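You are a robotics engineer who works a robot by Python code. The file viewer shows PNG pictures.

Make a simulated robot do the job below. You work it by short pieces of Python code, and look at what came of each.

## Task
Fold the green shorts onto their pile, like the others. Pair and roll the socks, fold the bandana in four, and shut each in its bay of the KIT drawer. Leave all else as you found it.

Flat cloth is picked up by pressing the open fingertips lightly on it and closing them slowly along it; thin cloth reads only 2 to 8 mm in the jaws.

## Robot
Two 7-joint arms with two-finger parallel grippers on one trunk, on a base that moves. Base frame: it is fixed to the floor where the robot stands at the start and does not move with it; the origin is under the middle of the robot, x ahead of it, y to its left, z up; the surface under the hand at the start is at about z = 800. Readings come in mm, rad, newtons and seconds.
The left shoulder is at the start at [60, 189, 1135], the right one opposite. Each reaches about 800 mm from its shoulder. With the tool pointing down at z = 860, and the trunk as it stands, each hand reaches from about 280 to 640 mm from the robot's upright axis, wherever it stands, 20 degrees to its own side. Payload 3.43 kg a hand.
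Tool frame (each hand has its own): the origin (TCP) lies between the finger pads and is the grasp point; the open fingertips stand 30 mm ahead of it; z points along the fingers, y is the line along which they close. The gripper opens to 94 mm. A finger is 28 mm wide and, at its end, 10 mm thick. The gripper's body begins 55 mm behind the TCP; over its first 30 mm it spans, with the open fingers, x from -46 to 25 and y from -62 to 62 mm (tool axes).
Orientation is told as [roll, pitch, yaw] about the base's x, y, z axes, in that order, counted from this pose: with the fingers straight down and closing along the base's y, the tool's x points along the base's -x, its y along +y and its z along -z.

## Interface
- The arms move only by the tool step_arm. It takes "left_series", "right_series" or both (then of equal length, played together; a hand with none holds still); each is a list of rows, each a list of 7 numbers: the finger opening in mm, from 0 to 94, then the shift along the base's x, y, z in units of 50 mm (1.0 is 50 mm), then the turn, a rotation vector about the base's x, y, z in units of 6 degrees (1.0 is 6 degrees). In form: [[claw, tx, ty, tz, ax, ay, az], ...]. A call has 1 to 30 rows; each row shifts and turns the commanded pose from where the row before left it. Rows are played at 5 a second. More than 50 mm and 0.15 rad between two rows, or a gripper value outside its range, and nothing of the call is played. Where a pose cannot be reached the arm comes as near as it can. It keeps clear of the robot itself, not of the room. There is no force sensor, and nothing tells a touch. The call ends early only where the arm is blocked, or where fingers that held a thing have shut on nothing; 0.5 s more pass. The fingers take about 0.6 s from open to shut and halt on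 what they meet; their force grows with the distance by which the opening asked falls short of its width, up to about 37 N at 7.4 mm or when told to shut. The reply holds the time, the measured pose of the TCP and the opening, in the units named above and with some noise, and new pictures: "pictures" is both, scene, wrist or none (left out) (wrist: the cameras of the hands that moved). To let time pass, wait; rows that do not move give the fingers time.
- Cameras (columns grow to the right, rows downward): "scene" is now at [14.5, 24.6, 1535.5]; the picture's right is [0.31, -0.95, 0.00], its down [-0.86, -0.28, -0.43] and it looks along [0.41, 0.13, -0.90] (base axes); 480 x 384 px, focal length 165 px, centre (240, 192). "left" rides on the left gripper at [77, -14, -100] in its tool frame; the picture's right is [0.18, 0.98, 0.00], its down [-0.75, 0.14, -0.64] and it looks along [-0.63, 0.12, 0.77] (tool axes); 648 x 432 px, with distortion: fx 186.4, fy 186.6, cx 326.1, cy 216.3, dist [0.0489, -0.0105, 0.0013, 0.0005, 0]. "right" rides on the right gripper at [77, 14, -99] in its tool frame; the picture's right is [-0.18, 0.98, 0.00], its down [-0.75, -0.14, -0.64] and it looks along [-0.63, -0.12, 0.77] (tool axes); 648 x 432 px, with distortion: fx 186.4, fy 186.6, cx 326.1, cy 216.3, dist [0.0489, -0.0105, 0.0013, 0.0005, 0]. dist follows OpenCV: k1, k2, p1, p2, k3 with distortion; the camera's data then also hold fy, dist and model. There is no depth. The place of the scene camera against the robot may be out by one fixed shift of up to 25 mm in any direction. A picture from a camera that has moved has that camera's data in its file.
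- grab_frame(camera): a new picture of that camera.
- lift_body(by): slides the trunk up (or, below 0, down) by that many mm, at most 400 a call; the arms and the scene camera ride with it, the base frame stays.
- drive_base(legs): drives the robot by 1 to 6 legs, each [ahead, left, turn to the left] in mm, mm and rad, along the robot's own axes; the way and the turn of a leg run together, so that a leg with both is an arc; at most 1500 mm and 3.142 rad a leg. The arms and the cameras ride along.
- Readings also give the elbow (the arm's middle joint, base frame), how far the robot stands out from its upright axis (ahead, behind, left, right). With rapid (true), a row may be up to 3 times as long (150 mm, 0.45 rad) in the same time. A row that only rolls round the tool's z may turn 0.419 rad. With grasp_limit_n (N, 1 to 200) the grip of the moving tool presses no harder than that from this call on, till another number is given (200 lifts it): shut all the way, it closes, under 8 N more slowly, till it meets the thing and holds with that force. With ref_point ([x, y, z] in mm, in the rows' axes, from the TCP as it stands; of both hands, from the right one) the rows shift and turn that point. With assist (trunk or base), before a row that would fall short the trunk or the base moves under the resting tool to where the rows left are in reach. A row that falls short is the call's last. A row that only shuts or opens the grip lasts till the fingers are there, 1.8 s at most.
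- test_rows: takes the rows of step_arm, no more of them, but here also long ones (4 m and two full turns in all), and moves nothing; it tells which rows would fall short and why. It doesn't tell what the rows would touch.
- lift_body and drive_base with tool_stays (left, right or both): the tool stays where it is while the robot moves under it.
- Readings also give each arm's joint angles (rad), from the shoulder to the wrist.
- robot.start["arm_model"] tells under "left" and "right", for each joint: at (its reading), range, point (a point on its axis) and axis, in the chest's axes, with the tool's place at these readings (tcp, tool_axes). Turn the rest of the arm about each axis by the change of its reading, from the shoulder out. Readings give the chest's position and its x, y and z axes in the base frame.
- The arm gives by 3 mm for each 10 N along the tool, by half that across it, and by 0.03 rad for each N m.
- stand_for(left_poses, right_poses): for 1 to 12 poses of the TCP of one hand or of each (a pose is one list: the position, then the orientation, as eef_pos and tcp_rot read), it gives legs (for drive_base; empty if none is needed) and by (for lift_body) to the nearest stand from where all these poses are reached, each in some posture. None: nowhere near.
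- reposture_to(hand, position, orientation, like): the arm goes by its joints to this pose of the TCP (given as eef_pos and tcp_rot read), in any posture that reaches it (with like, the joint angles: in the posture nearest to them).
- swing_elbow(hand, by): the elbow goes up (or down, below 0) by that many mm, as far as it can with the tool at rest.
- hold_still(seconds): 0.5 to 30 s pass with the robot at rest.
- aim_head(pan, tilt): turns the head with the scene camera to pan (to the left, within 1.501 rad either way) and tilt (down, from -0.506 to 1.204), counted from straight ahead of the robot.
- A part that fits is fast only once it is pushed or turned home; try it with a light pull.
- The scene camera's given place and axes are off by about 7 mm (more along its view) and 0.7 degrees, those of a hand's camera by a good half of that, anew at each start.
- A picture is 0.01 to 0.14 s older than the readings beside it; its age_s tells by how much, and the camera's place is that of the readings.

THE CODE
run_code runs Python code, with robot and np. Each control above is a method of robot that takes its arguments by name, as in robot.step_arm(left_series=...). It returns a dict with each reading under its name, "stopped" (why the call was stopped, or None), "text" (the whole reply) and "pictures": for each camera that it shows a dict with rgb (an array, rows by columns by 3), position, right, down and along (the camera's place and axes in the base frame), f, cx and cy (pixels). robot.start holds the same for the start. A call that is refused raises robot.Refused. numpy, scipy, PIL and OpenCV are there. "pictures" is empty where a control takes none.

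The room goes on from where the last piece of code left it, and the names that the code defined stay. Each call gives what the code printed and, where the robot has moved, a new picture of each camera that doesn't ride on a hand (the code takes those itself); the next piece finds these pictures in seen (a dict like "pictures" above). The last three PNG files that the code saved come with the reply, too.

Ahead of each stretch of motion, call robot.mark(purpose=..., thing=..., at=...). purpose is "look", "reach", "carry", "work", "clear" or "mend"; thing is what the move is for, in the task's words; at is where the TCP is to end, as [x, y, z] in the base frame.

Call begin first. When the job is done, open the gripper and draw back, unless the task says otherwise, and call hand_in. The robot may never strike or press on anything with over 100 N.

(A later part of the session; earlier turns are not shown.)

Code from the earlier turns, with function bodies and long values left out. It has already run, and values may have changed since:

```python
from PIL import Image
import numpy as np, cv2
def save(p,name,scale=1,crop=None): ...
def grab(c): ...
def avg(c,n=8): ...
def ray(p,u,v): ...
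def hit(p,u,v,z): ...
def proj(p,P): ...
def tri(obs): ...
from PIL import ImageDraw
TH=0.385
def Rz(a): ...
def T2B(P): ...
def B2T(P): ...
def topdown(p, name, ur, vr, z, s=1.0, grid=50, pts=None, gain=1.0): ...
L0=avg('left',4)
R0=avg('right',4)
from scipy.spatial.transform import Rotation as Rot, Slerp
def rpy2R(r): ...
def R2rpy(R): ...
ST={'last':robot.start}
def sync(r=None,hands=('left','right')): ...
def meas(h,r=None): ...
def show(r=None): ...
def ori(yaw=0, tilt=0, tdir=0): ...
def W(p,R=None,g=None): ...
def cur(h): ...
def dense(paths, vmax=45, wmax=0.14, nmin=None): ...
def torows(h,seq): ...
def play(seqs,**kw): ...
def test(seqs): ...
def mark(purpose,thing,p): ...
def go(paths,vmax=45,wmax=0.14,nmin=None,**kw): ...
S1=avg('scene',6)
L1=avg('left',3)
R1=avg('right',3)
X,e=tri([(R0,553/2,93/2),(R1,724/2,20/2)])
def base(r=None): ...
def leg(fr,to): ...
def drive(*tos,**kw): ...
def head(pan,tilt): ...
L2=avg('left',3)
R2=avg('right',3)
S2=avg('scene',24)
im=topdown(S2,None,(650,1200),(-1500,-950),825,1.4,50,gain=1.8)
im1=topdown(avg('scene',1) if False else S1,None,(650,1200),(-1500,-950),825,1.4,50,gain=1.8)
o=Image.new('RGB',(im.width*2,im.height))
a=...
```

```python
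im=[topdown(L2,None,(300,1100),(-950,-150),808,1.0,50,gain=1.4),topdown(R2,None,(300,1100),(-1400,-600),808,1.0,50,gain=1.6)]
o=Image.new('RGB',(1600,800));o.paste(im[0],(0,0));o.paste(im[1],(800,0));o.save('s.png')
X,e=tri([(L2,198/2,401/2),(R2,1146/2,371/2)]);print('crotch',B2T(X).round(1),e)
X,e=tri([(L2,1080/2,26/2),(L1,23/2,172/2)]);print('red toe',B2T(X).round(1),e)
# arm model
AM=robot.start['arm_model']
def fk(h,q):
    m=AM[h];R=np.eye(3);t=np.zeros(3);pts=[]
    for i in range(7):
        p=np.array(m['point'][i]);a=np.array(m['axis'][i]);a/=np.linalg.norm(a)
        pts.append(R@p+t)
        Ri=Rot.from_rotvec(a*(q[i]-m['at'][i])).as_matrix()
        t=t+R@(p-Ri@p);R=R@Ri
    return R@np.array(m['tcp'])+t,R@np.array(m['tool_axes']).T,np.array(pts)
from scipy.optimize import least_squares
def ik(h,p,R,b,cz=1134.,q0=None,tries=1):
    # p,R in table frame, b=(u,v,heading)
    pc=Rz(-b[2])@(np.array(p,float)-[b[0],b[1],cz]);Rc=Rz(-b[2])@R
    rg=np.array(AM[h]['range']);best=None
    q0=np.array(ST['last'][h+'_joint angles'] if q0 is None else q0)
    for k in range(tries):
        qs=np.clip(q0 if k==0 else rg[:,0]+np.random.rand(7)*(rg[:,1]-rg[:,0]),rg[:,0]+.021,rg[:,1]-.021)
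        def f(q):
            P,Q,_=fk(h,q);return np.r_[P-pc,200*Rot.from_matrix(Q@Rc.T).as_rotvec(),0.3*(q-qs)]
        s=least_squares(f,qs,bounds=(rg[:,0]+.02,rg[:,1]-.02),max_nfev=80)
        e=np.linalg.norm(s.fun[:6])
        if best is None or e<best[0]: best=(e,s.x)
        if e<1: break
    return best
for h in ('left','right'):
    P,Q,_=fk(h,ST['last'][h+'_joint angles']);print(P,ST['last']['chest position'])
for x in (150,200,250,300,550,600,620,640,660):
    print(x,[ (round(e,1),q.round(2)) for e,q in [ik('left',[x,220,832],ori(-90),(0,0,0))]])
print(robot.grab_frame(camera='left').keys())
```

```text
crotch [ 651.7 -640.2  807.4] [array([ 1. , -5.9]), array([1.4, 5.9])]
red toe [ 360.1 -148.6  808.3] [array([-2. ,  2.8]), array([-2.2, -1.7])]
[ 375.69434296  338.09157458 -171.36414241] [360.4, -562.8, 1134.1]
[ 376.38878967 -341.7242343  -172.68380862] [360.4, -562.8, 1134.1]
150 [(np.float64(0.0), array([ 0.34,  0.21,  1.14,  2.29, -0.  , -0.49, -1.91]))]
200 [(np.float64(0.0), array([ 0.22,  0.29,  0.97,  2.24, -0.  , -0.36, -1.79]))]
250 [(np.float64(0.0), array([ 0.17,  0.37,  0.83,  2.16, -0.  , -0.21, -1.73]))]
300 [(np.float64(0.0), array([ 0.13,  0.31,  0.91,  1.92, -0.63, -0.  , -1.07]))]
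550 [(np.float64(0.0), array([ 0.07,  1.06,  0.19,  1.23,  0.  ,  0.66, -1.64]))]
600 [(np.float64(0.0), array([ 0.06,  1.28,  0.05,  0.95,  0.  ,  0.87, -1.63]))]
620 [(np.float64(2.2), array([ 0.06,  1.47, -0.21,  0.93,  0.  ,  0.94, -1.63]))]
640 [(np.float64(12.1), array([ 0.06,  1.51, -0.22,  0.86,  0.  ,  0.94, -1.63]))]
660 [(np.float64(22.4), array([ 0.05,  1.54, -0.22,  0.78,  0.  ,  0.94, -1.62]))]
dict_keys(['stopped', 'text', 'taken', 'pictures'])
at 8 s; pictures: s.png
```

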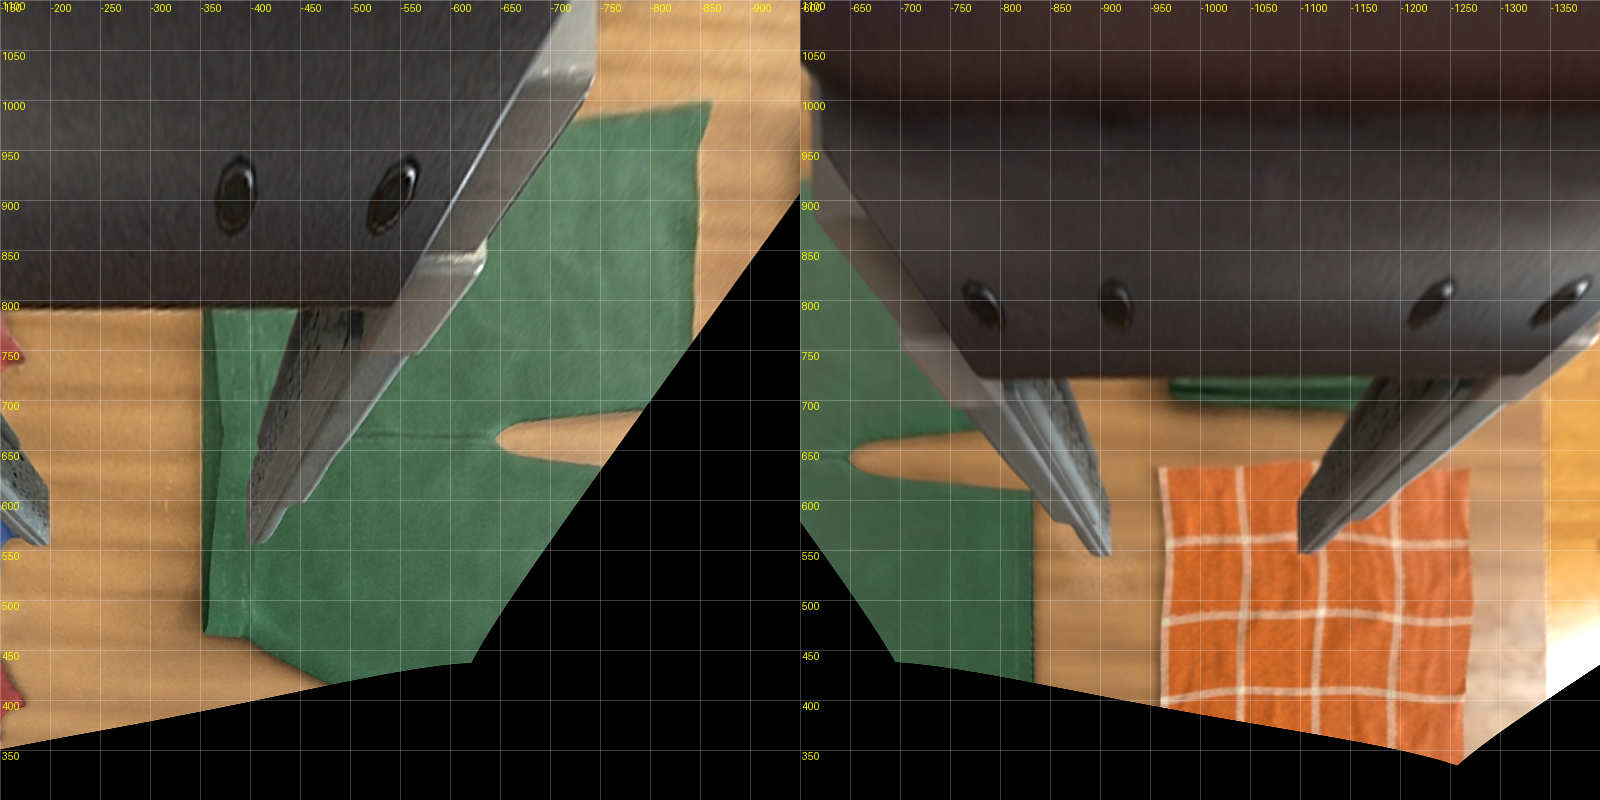

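```python
def toolpts(h,P,r=None):
    p,R=meas(h,r); return np.asarray(P,float)@R.T+p
def overlay(p,P,name=None,crop=None,s=4,gain=1.6,col=(0,255,255)):
    im=Image.fromarray(np.clip(p['rgb']*gain,0,255).astype(np.uint8)); crop=crop or (0,0,im.width,im.height)
    im=im.crop(crop).resize((int((crop[2]-crop[0])*s),int((crop[3]-crop[1])*s)),Image.BICUBIC); d=ImageDraw.Draw(im)
    if P is not None:
        for q in proj(p,P):
            x=(q[0]-crop[0])*s;y=(q[1]-crop[1])*s; d.ellipse([x-2,y-2,x+2,y+2],fill=col)
    if name: im.save(name)
    return im
F=[[x,y,30] for x in (-14,14) for y in (-57,-47,47,57)]+[[0,47,0],[0,-47,0],[0,47,30],[0,-47,30]]
overlay(L2,toolpts('left',F),'l.png',(180,140,480,300),5)
overlay(R2,toolpts('right',F),'r.png',(180,130,480,290),5)
for h,p in (('left',L2),('right',R2)):
    P,R=meas(h);print(R.T@(p['position']-P),R.T@p['right'],R.T@p['down'],R.T@p['along'])
```

```text
[ 77.26090666 -14.80907447 -98.36957668] [ 0.18360473  0.98300278 -0.00108421] [-0.75344585  0.14008377 -0.64245463] [-0.63133593  0.11874208  0.76638333]
[ 77.64007879  14.68005593 -98.67083725] [-1.84783321e-01  9.82748492e-01 -2.34504795e-04] [-0.75285488 -0.14162332 -0.64268453] [-0.63165605 -0.11860027  0.76616433]
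at 8 s; pictures: l.png, r.png
```

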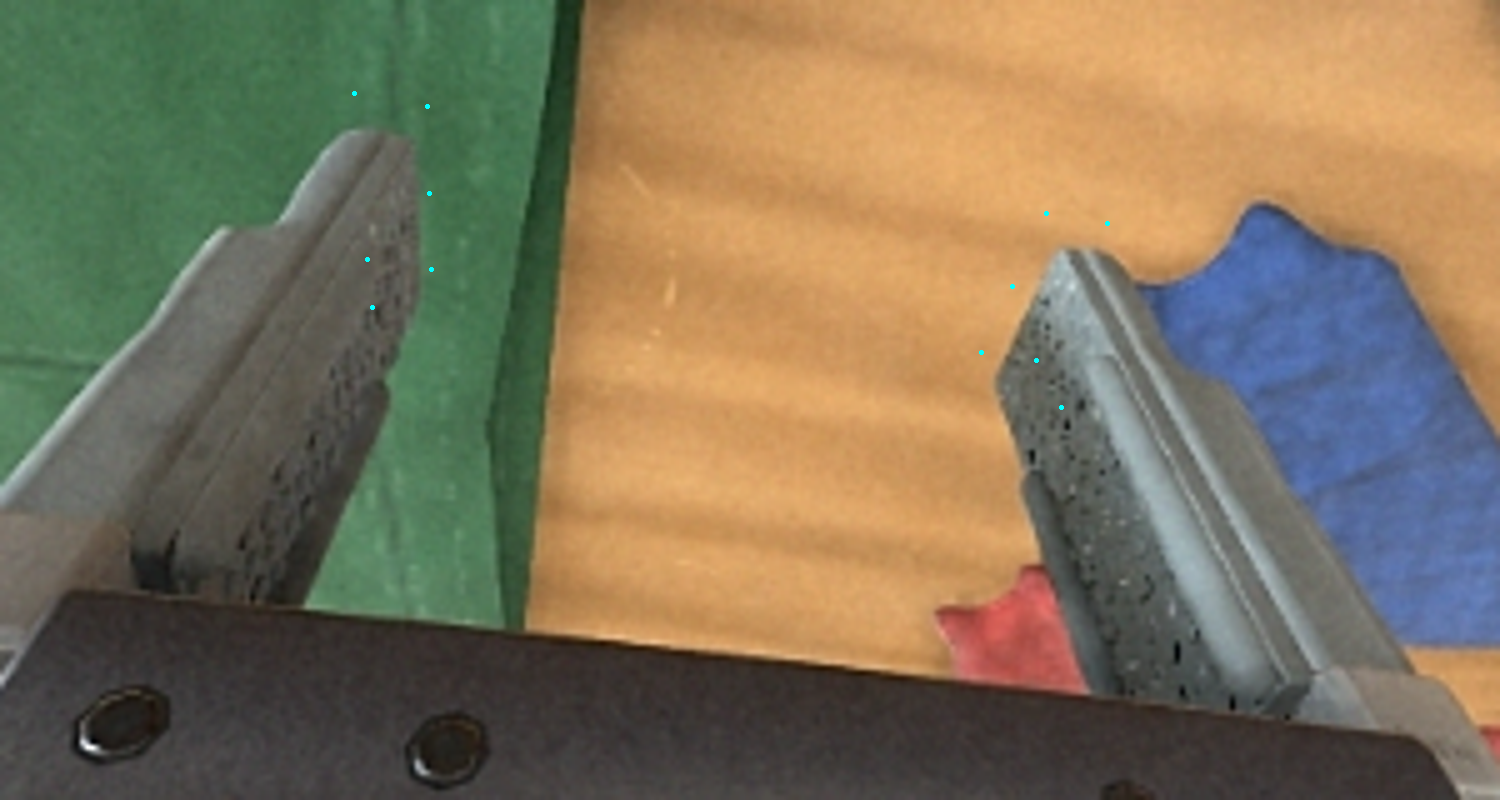

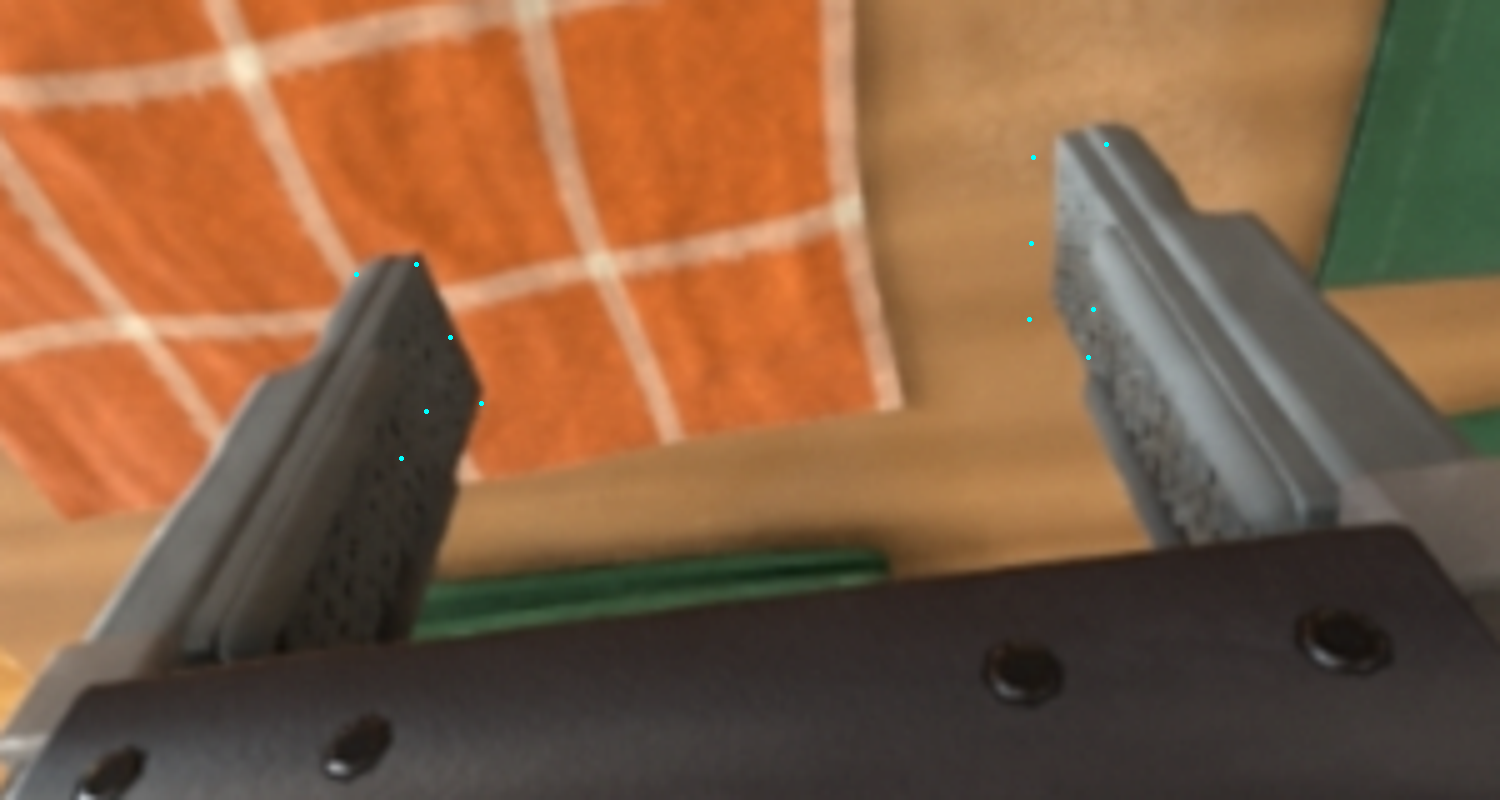

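```python
NOM={'left':dict(pos=np.array([77.2,-14.4,-99.3]),A=np.array([[0.1842,0.9829,0],[-0.753,0.141,-0.6427],[-0.6316,0.1184,0.7662]])),
     'right':dict(pos=np.array([77.2,14.4,-99.3]),A=np.array([[-0.1842,0.9829,0],[-0.753,-0.141,-0.6427],[-0.6316,-0.1184,0.7662]]))}
CAL={c:np.zeros(6) for c in ('left','right','scene')}
def corr(p,c,x=None):
    x=CAL[c] if x is None else x
    A=np.array([p['right'],p['down'],p['along']]).T
    A2=A@Rot.from_rotvec(x[3:6]).as_matrix()
    q=dict(p);q['position']=p['position']+A@x[:3];q['right'],q['down'],q['along']=A2.T
    return q
def toolcam(h):
    q=dict(L2);q['position']=NOM[h]['pos'];q['right'],q['down'],q['along']=NOM[h]['A'];return q
gobs=[('left',(1,-1),(180+411/5,140+138/5)),('left',(-1,-1),(180+420/5,140+300/5)),('left',(1,1),(180+1060/5,140+251/5)),('left',(-1,1),(180+997/5,140+385/5)),
('right',(1,-1),(180+420/5,130+254/5)),('right',(-1,-1),(180+484/5,130+392/5)),('right',(1,1),(180+1057/5,130+137/5)),('right',(-1,1),(180+1055/5,130+303/5))]
sobs={'left':np.array([(408,570),(539,580),(815,607),(918,618)])/2,'right':np.array([(403,571),(503,559),(769,528),(897,517)])/2}
VIEWS={'L0':(L0,'left',0),'L1':(L1,'left',0),'L2':(L2,'left',1),'R0':(R0,'right',0),'R1':(R1,'right',0),'R2':(R2,'right',1),'S1':(S1,'scene',0),'S2':(S2,'scene',1)}
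WP={'cuffF':dict(L0=(925,284),L1=(735,249),S1=(583,524)),'cuffN':dict(L1=(666,97),S1=(600,561)),
'bt':dict(L0=(144,535),L1=(278,420),S1=(800,480),L2=(863,362)),'bt2':dict(L0=(167,574),L1=(284,456),S1=(812,462),R1=(1160,423)),
'rt':dict(L1=(23,172),L2=(1080,26),R0=(712,418),S1=(815,567)),'rt2':dict(R0=(700,483),R1=(1204,238),S1=(827,547),L1=(55,250),L2=(964,116)),
'crotch':dict(L2=(198,401),R2=(1146,371),S2=(724,641),S1=(1050,405)),'wN':dict(L2=(597,206),S2=(531,742),S1=(922,500)),
'hF':dict(L2=(140,588),S2=(811,517),S1=(1088,289)),'hI':dict(R2=(888,374),S2=(832,656),S1=(1159,415)),'bFL':dict(R2=(721,422),S2=(905,646),S1=(1222,402)),
'wF':dict(S2=(581,557),S1=(877,340)),'bc':dict(L1=(704,389),S1=(604,475))}
def BA(verbose=True):
    names=list(WP);cams=['left','right','scene'];ns=max(v[2] for v in VIEWS.values())
    sc=lambda c:3 if c=='scene' else 2
    X0=np.array([hit(VIEWS[k][0],*(np.array(uv)/sc(VIEWS[k][1])),806) for n in names for k,uv in [next(iter(WP[n].items()))]])
    x0=np.r_[np.zeros(18),14,25,20,42,-55,806,np.zeros(3*ns),X0.ravel()]
    def res(x,det=False):
        C={c:x[6*i:6*i+6] for i,c in enumerate(cams)};w,sx,sa,sb,sz,zt=x[18:24];od=x[24:24+3*ns].reshape(-1,3);X=x[24+3*ns:].reshape(-1,3);r=[]
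        for c in cams: r+=list(C[c][:3]/(15 if c=='scene' else 4))+list(C[c][3:]/(0.012 if c=='scene' else 0.006))
        r+=[(w-14)/.7,(sx-25)/2,(sz+60)/15]+list((od/[2,2,.002]).ravel())
        for h,(a,b),uv in gobs: r+=list((proj(corr(toolcam(h),h,C[h]),[a*w,b*47,30])-uv)/.6)
        for h in sobs: r+=list(((proj(corr(toolcam(h),h,C[h]),[[sx,y,sz] for y in (-sb,-sa,sa,sb)])-sobs[h])/.6).ravel())
        for n,P in zip(names,X):
            r.append((P[2]-zt)/3)
            for k,uv in WP[n].items():
                p,c,s=VIEWS[k];Q=P
                if s>0: o=np.r_[p['position'][:2],0];Q=Rz(od[s-1,2])@(P-o)+o+np.r_[od[s-1,:2],0]
                e=proj(corr(p,c,C[c]),Q)-np.array(uv)/sc(c);r+=list(e/(.7 if c=='scene' else 1.5))
                if det: print(n,k,e.round(1),end='; ')
            if det: print(B2T(P).round(1))
        return np.array(r)
    s=least_squares(res,x0,loss='soft_l1',x_scale='jac');x=s.x
    if verbose: res(x,True);print('cost',s.cost,x[18:24].round(1),x[24:24+3*ns].round(3))
    for i,c in enumerate(cams): CAL[c]=x[6*i:6*i+6];print(c,CAL[c][:3].round(1),np.degrees(CAL[c][3:]).round(2))
BA()
```

```text
cuffF L0 [ 0.  -0.6]; cuffF L1 [0.2 0.6]; cuffF S1 [ 0.3 -0.7]; [472.1 225.4 799.9]
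cuffN L1 [ 0.1 -0.1]; cuffN S1 [ 0.1 -0.2]; [396.  195.7 799.9]
bt L0 [-0.2 -0.7]; bt L1 [-0.1  0.1]; bt S1 [-0.1 -0.4]; bt L2 [-0.   0.4]; [ 529.1 -150.5  799.9]
bt2 L0 [-0.1 -0.4]; bt2 L1 [-0.  -0.3]; bt2 S1 [-0. -0.]; bt2 R1 [0.2 1.1]; [ 563.9 -177.7  799.4]
rt L1 [-0.4 -1.9]; rt L2 [-0.8 -0.3]; rt R0 [1.3 2.5]; rt S1 [-0.6  0.1]; [ 357.  -148.2  797.1]
rt2 R0 [-0.5  2.7]; rt2 R1 [-0.1 -0.6]; rt2 S1 [-0.1 -0.3]; rt2 L1 [ 0.4 -0.3]; rt2 L2 [ 0.3 -0.2]; [ 393.4 -176.1  797.1]
crotch L2 [-0.3 -1.8]; crotch R2 [0.2 2.7]; crotch S2 [-0.5 -0.4]; crotch S1 [0.  0.4]; [ 655.7 -646.2  798.9]
wN L2 [0.7 0.7]; wN S2 [0.4 0.5]; wN S1 [0.5 0.3]; [ 465.  -354.3  801.1]
hF L2 [ 3.3 -0.5]; hF S2 [0.7 0.4]; hF S1 [ 0.5 -0.2]; [ 967.7 -843.3  804.4]
hI R2 [-0.2  0.5]; hI S2 [-0.   0.9]; hI S1 [-0.3 -0.1]; [ 615.5 -834.8  801.4]
bFL R2 [-0.7 -0. ]; bFL S2 [-0.1  0.5]; bFL S1 [-0.5 -0.3]; [ 637.4 -964.9  802. ]
wF S2 [0.2 0.1]; wF S1 [-0.2  0.1]; [ 857.1 -356.2  800.7]
bc L1 [-0.3 -0.3]; bc S1 [-0.2 -0.2]; [568.1 194.9 799.9]
cost 24.548945596495795 [ 13.5  24.2  21.2  38.6 -61.9 800.1] [-0.608  0.872  0.001]
left [ 0.1 -5.8  6.9] [ 0.41 -0.13  0.21]
right [-0.4  0.4  5.4] [-0.11 -0.5   0.25]
scene [-5.1 12.3 12.3] [-0.32 -0.46  0.4 ]
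at 8 s; pictures: none, as the robot has not moved
```

```python
def shot(c,n=3): return corr(avg(c,n),c)
def virt(h,p,R):
    q=corr(toolcam(h),h);Rb=Rz(TH)@R;q=dict(q);q['position']=T2B(p)+Rb@q['position']
    for k in ('right','down','along'): q[k]=Rb@q[k]
    return q
GM={'left':np.array([(170,864),(290,690),(300,650),(262,600),(340,485),(500,333),(528,340),(480,520),(790,560),(760,430),(792,380),(940,560),(1005,700),(1090,864)])/2,
'right':np.array([(200,864),(325,645),(357,555),(520,362),(552,415),(525,515),(820,480),(783,315),(800,311),(1040,545),(1000,605),(1200,864)])/2}
def vis(h,cam,P):
    q=proj(cam,T2B(P));ok=(q[...,0]>0)&(q[...,0]<648)&(q[...,1]>0)&(q[...,1]<432)
    m=np.array([cv2.pointPolygonTest(GM[h].astype(np.float32),(float(a),float(b)),False)<0 for a,b in q.reshape(-1,2)]).reshape(ok.shape)
    return ok&m
b=base()
pts=np.array([[b[0]+x,b[1]+y,z] for x in (-80,30,140) for y in (0,150) for z in (700,800,900,1000)])
for yaw in (-30,-45,-60,-75,-90):
    for x in (380,450,520):
        cam=virt('left',[b[0]+x,b[1]+310,950],ori(yaw));print(yaw,x,''.join('#' if v else '.' for v in vis('left',cam,pts)))
```

```text
-30 380 ................#.......
-30 450 ........................
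-30 520 ........................
-45 380 ................#...##..
-45 450 ................#.......
-45 520 ........................
-60 380 ........#...#...##..##..
-60 450 ................#...#...
-60 520 ................#...#...
-75 380 #.......##..##..###.###.
-75 450 ........#...#...###.##..
-75 520 ........#.......##..#...
-90 380 ##..#...###.##.....####.
-90 450 ##..#...###.##..#######.
-90 520 #.......##..#...###.##..
at 8 s; pictures: none, as the robot has not moved
```

```python
pl=[570,-380,950];pr=[570,-810,950]
paths={'left':[W(pl,ori(-90),70)],'right':[W(pr,ori(90),70)]}
print(test(dense(paths)))
mark('reach','green shorts',pr)
r=go(paths)
L3=shot('left');R3=shot('right');S3=shot('scene')
overlay(L3,None,'l.png',s=2.2,gain=1.8);overlay(R3,None,'r.png',s=2.2,gain=1.8)
```

```text
every row is in reach
t 11.5 stopped None base [ 119.9 -655.3] 0.004 chest z 1134.1
left T [ 571.  -381.1  950.1] err [ 1.  -1.1  0.1] angerr 0.004 z [-0.  0. -1.] y [ 1. -0. -0.] g 69.4 q [ 0.21  0.5   0.32  1.71  0.    0.61 -1.79]
right T [ 569.3 -810.9  949.8] err [-0.7 -0.9 -0.2] angerr 0.007 z [-0. -0. -1.] y [-1.    0.01  0.  ] g 69.9 q [-0.08  0.48  0.3   1.78 -0.01  0.58 -1.47]
at 11 s; pictures: scene, l.png, r.png
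```

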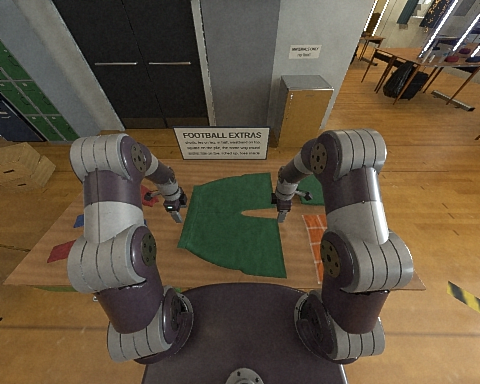

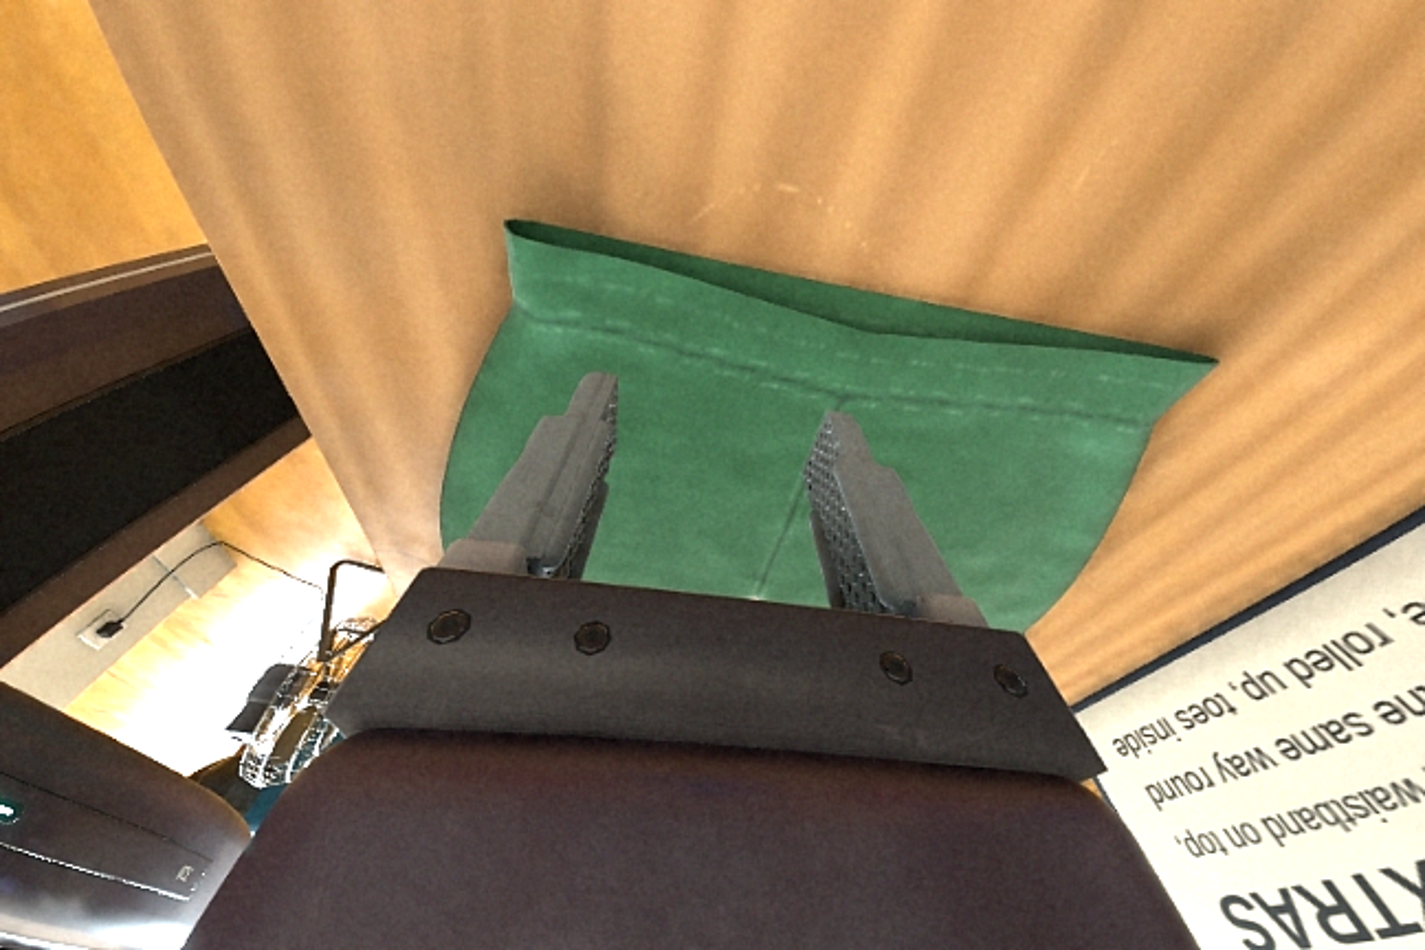

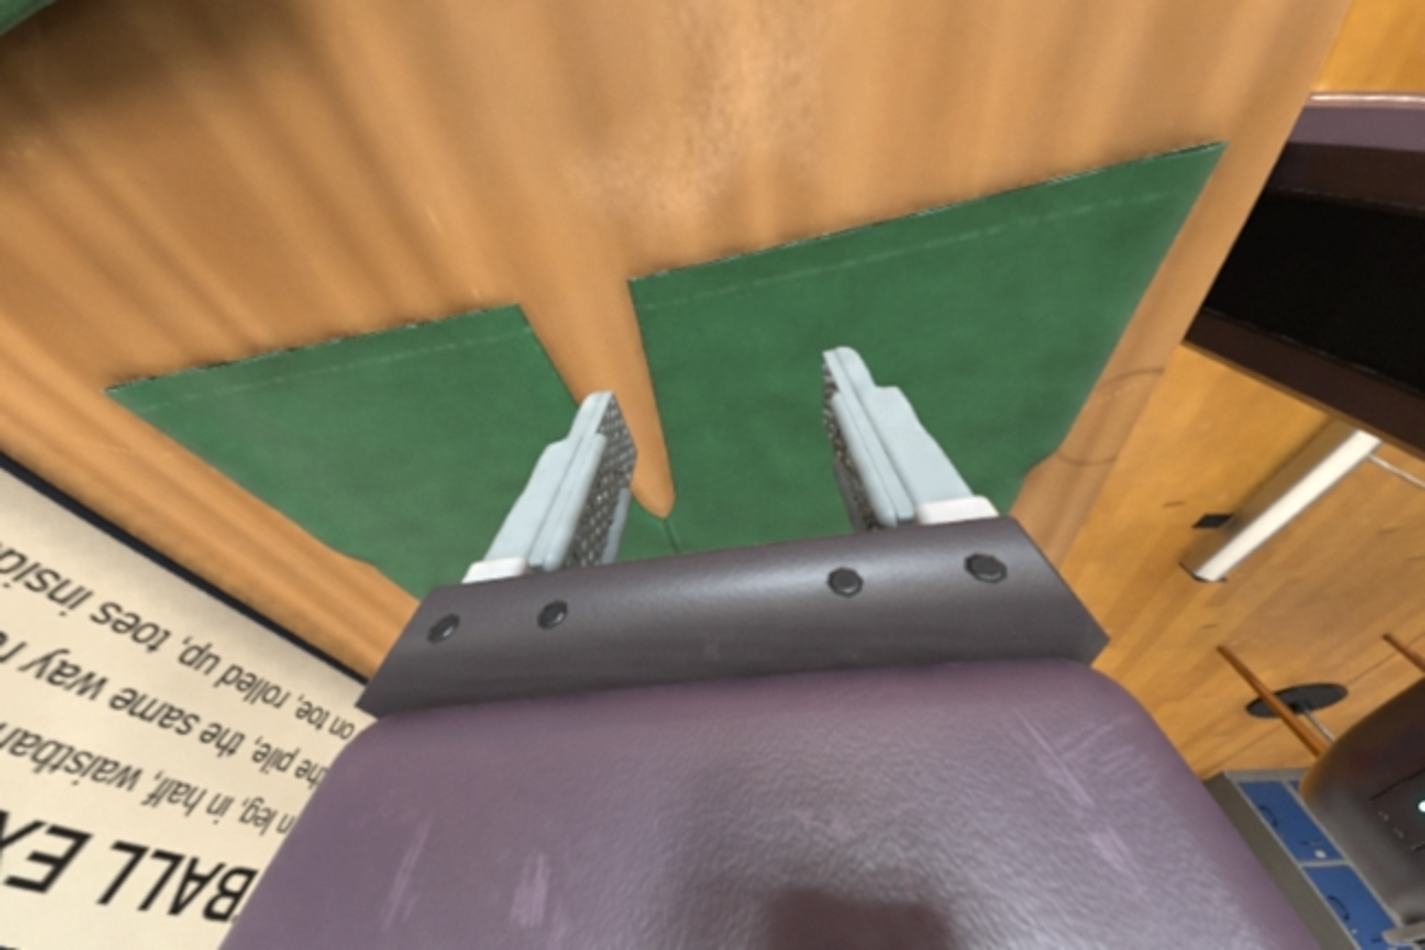

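```python
b=base()
def T(p,x,y,z=802,s=1.): return B2T(hit(p,x/s,y/s,z)).round(1)
def planehit(p,x,y,s,axis,val):
    o=B2T(p['position']);d=B2T(ray(p,x/s,y/s));return o+d*(val-o[axis])/d[axis]
for xy in [(0,682),(120,740),(235,805),(250,835)]:
    print('slab',[ (planehit(L3,*xy,2.2,0,b[0]+x)-[b[0],b[1],0]).round() for x in (60,100,140)])
for xy in [(0,668),(310,437),(0,615),(295,410),(0,435),(255,325),(0,295),(210,243)]:
    print('col',[ (planehit(L3,*xy,2.2,0,b[0]+x)-[b[0],b[1],0]).round() for x in (-60,-90,-120)])
for xy in [(1185,343),(1424,465),(1205,310),(1270,172),(1290,140)]:
    print('colR',[ (planehit(R3,*xy,2.2,0,b[0]+x)-[b[0],b[1],0]).round() for x in (-60,-90,-120)])
print('waist',T(L3,505,221,s=2.2),T(L3,1219,361,s=2.2),T(L3,1150,425,s=2.2),T(L3,513,300,s=2.2))
print('hems',[T(R3,*xy,s=2.2) for xy in [(106,389),(520,304),(629,280),(1227,142),(665,517)]])
print('edge',T(L3,95,0,798,2.2),T(L3,380,560,798,2.2),T(R3,1340,0,798,2.2),T(R3,1185,343,798,2.2))
P=np.array([[b[0]+x,b[1]+y,z] for x in (-90,140) for y in (-150,0,150) for z in (800,850,900,950,1000,1035)])
overlay(L3,T2B(P),'l.png',(0,80,220,432),3,gain=2.5)
topdown(S3,'s.png',(250,1200),(-1450,-200),802,1.1,50,gain=1.5)
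```

```text
slab [array([ 60.,  21., 919.]), array([100.,  56., 932.]), array([140.,  91., 945.])]
slab [array([ 60., -80., 915.]), array([100., -34., 928.]), array([140.,  12., 942.])]
slab [array([  60., -246.,  917.]), array([ 100., -182.,  930.]), array([ 140., -119.,  943.])]
slab [array([  60., -298.,  930.]), array([ 100., -229.,  942.]), array([ 140., -160.,  953.])]
col [array([-60., -74., 874.]), array([ -90., -100.,  864.]), array([-120., -125.,  854.])]
col [array([-60., -75., 553.]), array([ -90., -100.,  524.]), array([-120., -126.,  495.])]
col [array([-60., -38., 850.]), array([-90., -62., 838.]), array([-120.,  -85.,  827.])]
col [array([-60., -31., 553.]), array([-90., -54., 524.]), array([-120.,  -77.,  495.])]
col [array([-60.,  78., 771.]), array([-90.,  62., 755.]), array([-120.,   45.,  739.])]
col [array([-60.,  79., 546.]), array([-90.,  63., 516.]), array([-120.,   46.,  487.])]
col [array([-60., 164., 715.]), array([-90., 152., 695.]), array([-120.,  141.,  676.])]
col [array([-60., 164., 547.]), array([-90., 153., 517.]), array([-120.,  142.,  487.])]
colR [array([-60.,  78., 556.]), array([-90.,  97., 527.]), array([-120.,  115.,  497.])]
colR [array([-60.,  85., 778.]), array([-90., 104., 762.]), array([-120.,  123.,  746.])]
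colR [array([-60.,  39., 559.]), array([-90.,  55., 529.]), array([-120.,   71.,  500.])]
colR [array([-60., -87., 551.]), array([-90., -78., 521.]), array([-120.,  -70.,  491.])]
colR [array([ -60., -111.,  554.]), array([ -90., -104.,  524.]), array([-120.,  -97.,  494.])]
waist [ 460.3 -356.3  802. ] [ 863.7 -358.4  802. ] [ 861.8 -403.4  802. ] [ 458.7 -393.7  802. ]
hems [array([ 959.3, -831.4,  802. ]), array([ 680.4, -831.4,  802. ]), array([ 615.8, -831.8,  802. ]), array([ 336.6, -830.4,  802. ]), array([ 648.3, -650. ,  802. ])]
edge [ 315.6 -309.7  798. ] [ 313.2 -648.4  798. ] [ 312.5 -871.   798. ] [ 304.7 -728.9  798. ]
at 11 s; pictures: l.png, s.png
```

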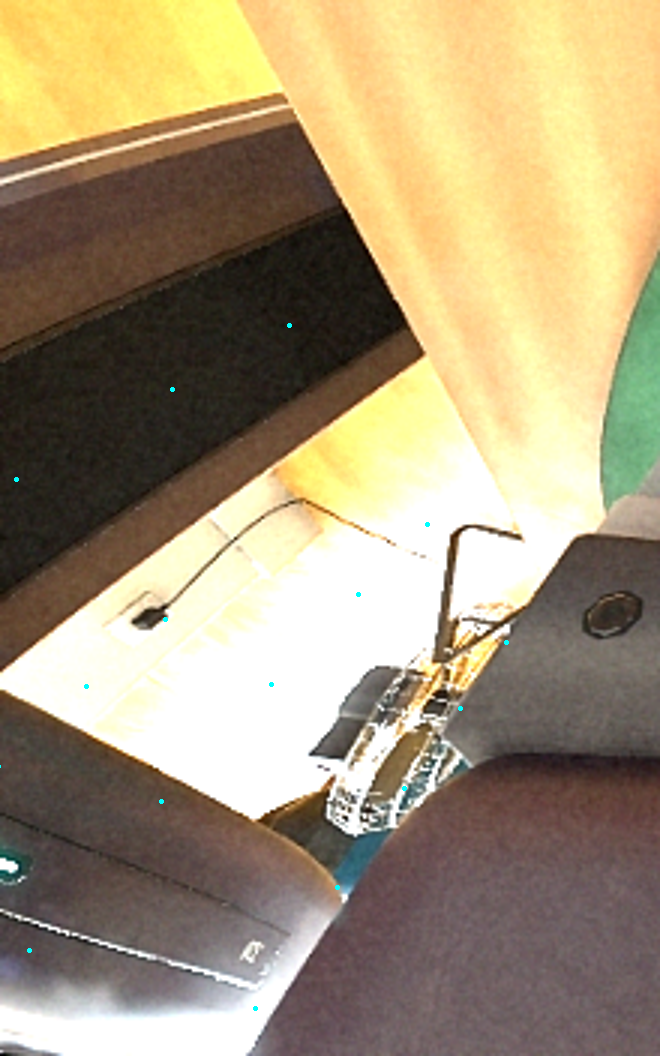

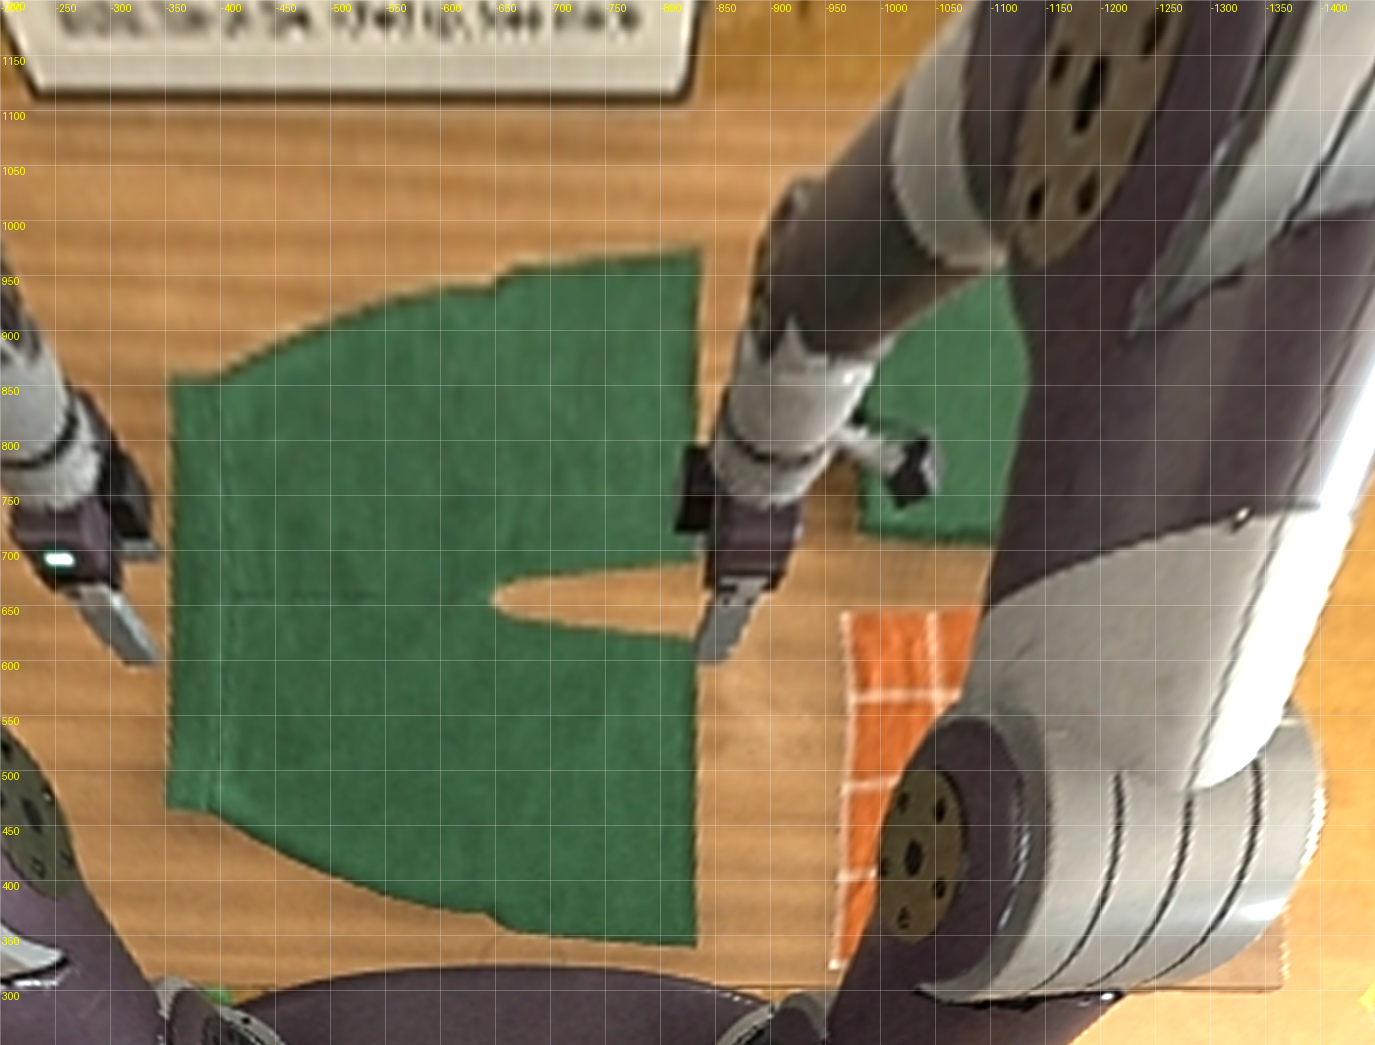

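```python
for h,p,R,bb in [('right',[945,-812,828],ori(90),(345,-645,0)),('left',[840,-378,828],ori(-90),(345,-645,0)),
  ('right',[655,-812,1100],ori(90,35,0),(345,-645,0)),('left',[655,-378,1000],ori(-90,35,0),(345,-645,0)),
  ('right',[655,-812,1100],ori(90,35,0),(-60,-645,0)),('left',[655,-378,1000],ori(-90,35,0),(-60,-645,0)),
  ('right',[655,-812,1100],ori(90,45,0),(-60,-645,0)),('left',[655,-378,1000],ori(-90,45,0),(-60,-645,0)),
  ('right',[350,-812,850],ori(90,50,0),(-60,-645,0)),('left',[470,-378,850],ori(-90,50,0),(-60,-645,0))]:
    e,q=ik(h,p,R,bb,tries=3);print(h,p,bb,round(e,1),q.round(2),fk(h,q)[2][5].round())
mark('reach','green shorts',[795,-800,950])
r=drive((345,-645,0))
```

```text
right [945, -812, 828] (345, -645, 0) 0.0 [-0.04  1.29  0.05  0.95 -0.    0.86 -1.53] [ 600. -167. -101.]
left [840, -378, 828] (345, -645, 0) 0.0 [ 0.18  0.9   0.33  1.42  0.    0.49 -1.75] [ 495.  267. -101.]
right [655, -812, 1100] (345, -645, 0) 28.0 [-0.18 -0.29  0.13  2.55  2.72 -0.27  2.13] [ 229. -159.  143.]
left [655, -378, 1000] (345, -645, 0) 0.0 [ 0.53 -0.16  0.55  2.55 -0.75 -0.44 -1.32] [192. 267.  34.]
right [655, -812, 1100] (-60, -645, 0) 0.0 [-0.04  0.91 -0.03  0.96 -0.04  0.69 -1.51] [ 597. -167.  134.]
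left [655, -378, 1000] (-60, -645, 0) 0.0 [ 0.15  1.01  0.07  0.99  0.18  0.48 -1.85] [597. 267.  34.]
right [655, -812, 1100] (-60, -645, 0) 0.0 [-0.05  0.78  0.07  1.16 -0.09  0.35 -1.45] [ 570. -167.  111.]
left [655, -378, 1000] (-60, -645, 0) 0.0 [ 0.15  0.81  0.38  0.98  0.53  0.22 -2.2 ] [570. 267.  11.]
right [350, -812, 850] (-60, -645, 0) 0.0 [-0.12  0.45  1.06  1.88  0.1  -1.12 -1.54] [ 253. -167. -152.]
left [470, -378, 850] (-60, -645, 0) 0.0 [ 0.25  0.71  0.7   1.65 -0.27 -0.78 -1.54] [ 373.  267. -152.]
t 13.9 stopped None base [ 347.4 -645.6] 0.011 chest z 1134.2
left T [ 793.8 -366.   950.6] err [0. 0. 0.] angerr 0.0 z [-0. -0. -1.] y [ 1.  0. -0.] g 69.4 q [ 0.21  0.5   0.32  1.72  0.    0.61 -1.79]
right T [ 794.8 -795.8  950.5] err [0. 0. 0.] angerr 0.0 z [-0. -0. -1.] y [-1. -0.  0.] g 69.9 q [-0.09  0.48  0.3   1.78 -0.01  0.58 -1.47]
at 14 s; pictures: scene
```

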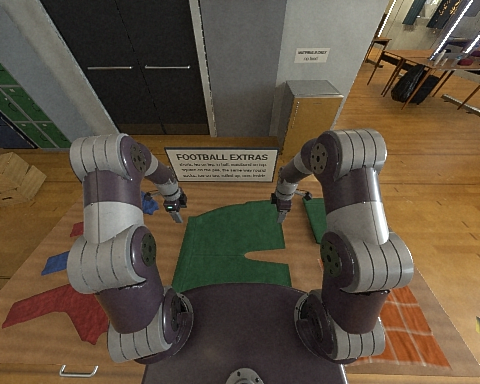

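```python
L4=shot('left');R4=shot('right')
mark('reach','green shorts',[938,-812,865])
r=go({'left':[W([836,-380,865],None,60)],'right':[W([938,-812,865],None,60)]})
L5=shot('left');R5=shot('right')
def pair(ims,name,horizontal=True):
    if horizontal:
        o=Image.new('RGB',(sum(i.width for i in ims),max(i.height for i in ims)));x=0
        for i in ims:o.paste(i,(x,0));x+=i.width
    else:
        o=Image.new('RGB',(max(i.width for i in ims),sum(i.height for i in ims)));y=0
        for i in ims:o.paste(i,(0,y));y+=i.height
    o.save(name)
pair([topdown(L4,None,(760,920),(-460,-300),802,2.5,20,gain=1.6),topdown(L5,None,(760,920),(-460,-300),802,2.5,20,gain=1.6),topdown(R4,None,(860,1020),(-900,-740),802,2.5,20,gain=1.6),topdown(R5,None,(860,1020),(-900,-740),802,2.5,20,gain=1.6)],'s.png')
overlay(L5,None,'l.png',s=2,gain=1.6);overlay(R5,None,'r.png',s=2,gain=1.6)
```

```text
t 15.7 stopped None base [ 347.4 -645.6] 0.011 chest z 1134.2
left T [ 836.3 -380.6  864.5] err [ 0.3 -0.6 -0.5] angerr 0.002 z [-0. -0. -1.] y [ 1.  0. -0.] g 59.1 q [ 0.16  0.78  0.34  1.5   0.    0.53 -1.74]
right T [ 938.7 -811.6  863.9] err [ 0.7  0.4 -1.1] angerr 0.001 z [-0. -0. -1.] y [-1. -0.  0.] g 59.9 q [-0.03  1.11  0.12  1.07 -0.    0.84 -1.53]
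at 16 s; pictures: scene, s.png, l.png, r.png
```

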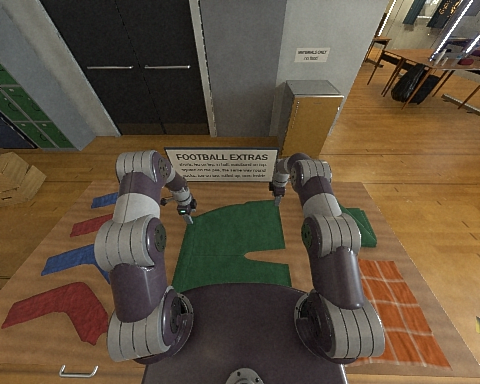

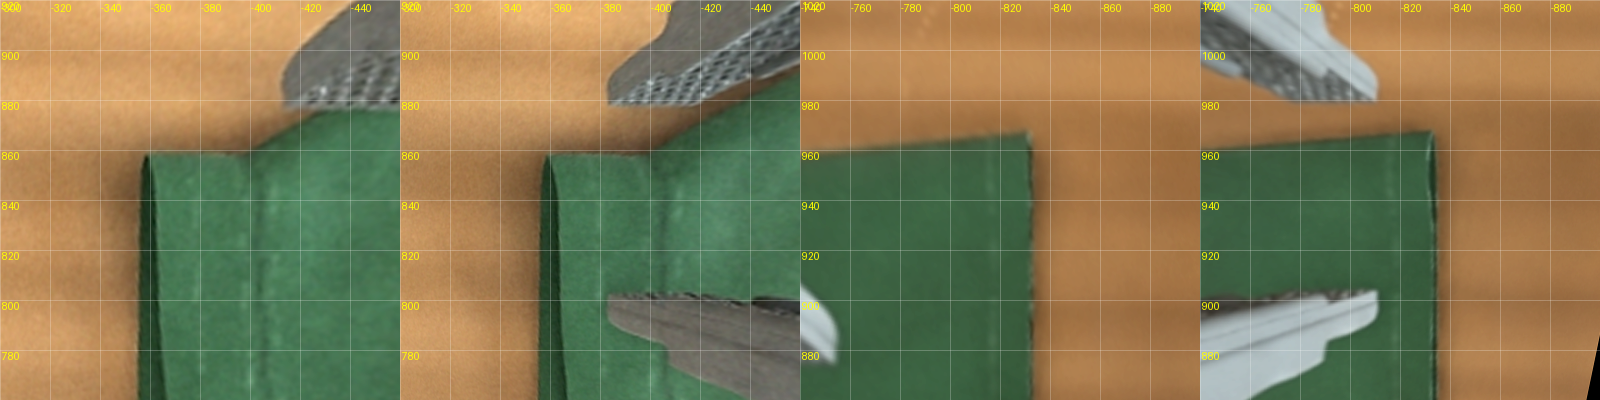

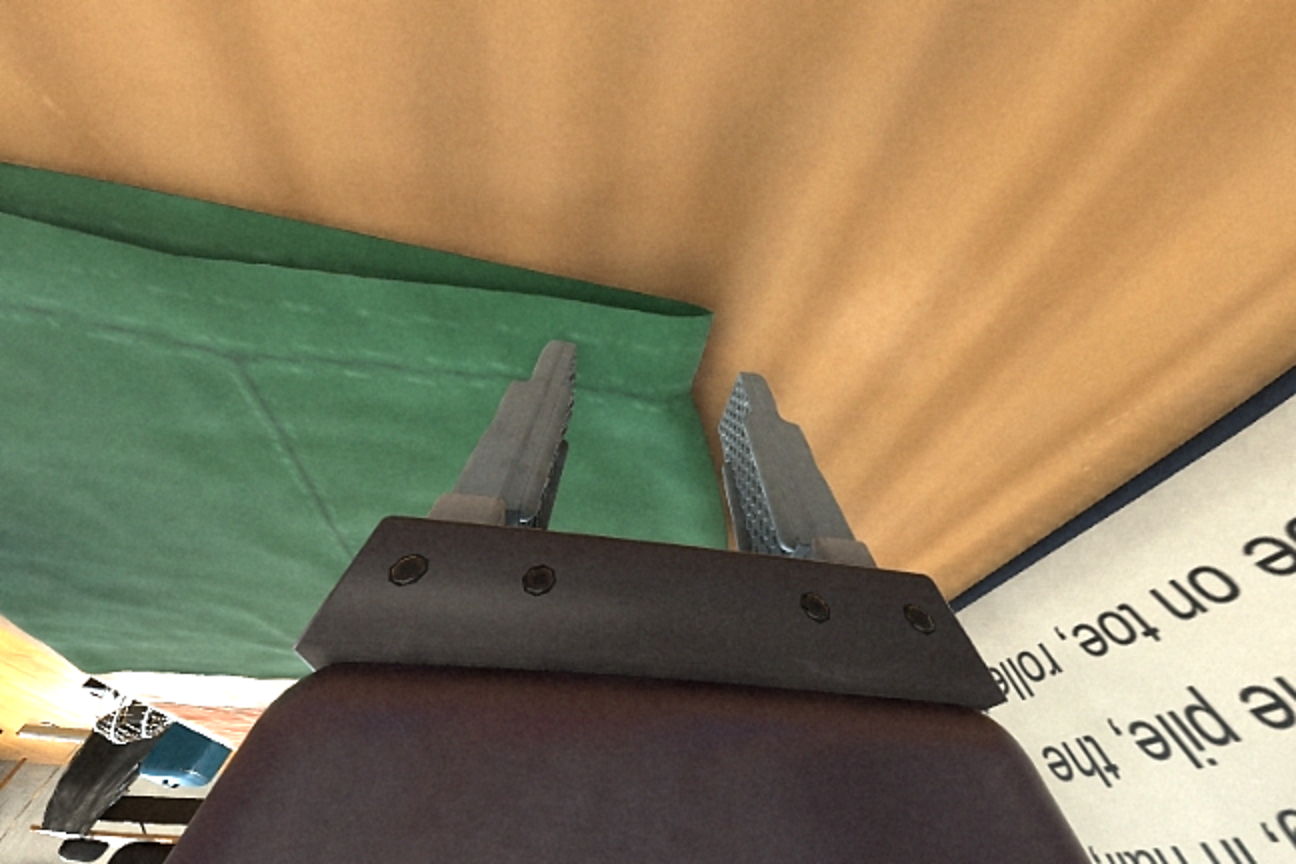

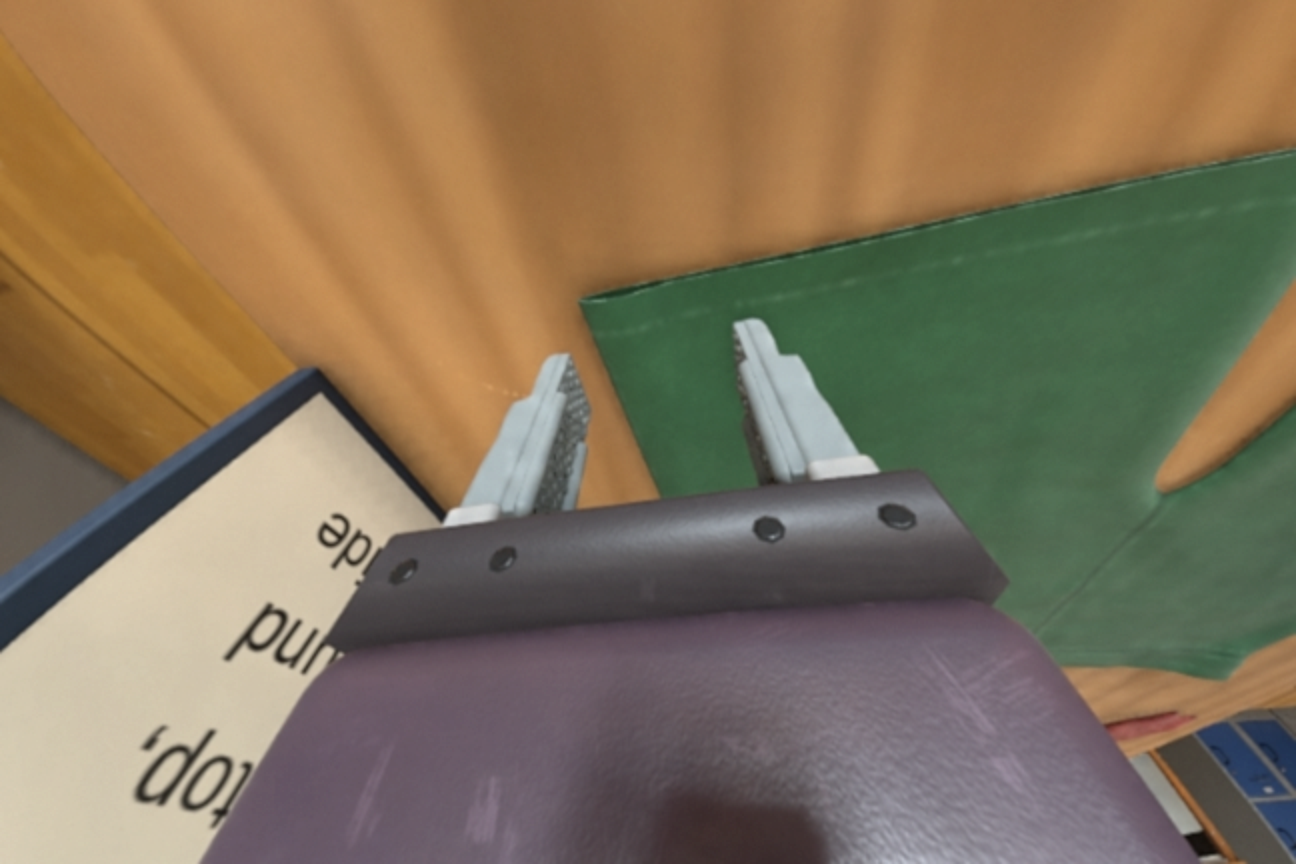

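```python
mark('reach','green shorts',[934,-816,829])
r=go({'left':[W([827,-376,838]),W([827,-376,829])],'right':[W([934,-816,838]),W([934,-816,829])]},vmax=[20,5])
L6=shot('left');R6=shot('right')
pair([overlay(L6,None,None,(200,110,460,280),3),overlay(R6,None,None,(200,110,460,280),3)],'s.png')
```

```text
t 17.4 stopped None base [ 347.4 -645.6] 0.011 chest z 1134.3
left T [ 828.3 -376.2  834.1] err [ 1.3 -0.2  5.1] angerr 0.01 z [-0.01 -0.   -1.  ] y [ 1.    0.01 -0.01] g 59.4 q [ 0.17  0.84  0.36  1.47  0.    0.48 -1.75]
right T [ 934.5 -815.8  828.7] err [ 0.5  0.2 -0.3] angerr 0.001 z [-0. -0. -1.] y [-1. -0.  0.] g 60.2 q [-0.02  1.18  0.14  1.03 -0.    0.79 -1.54]
at 17 s; pictures: scene, s.png
```

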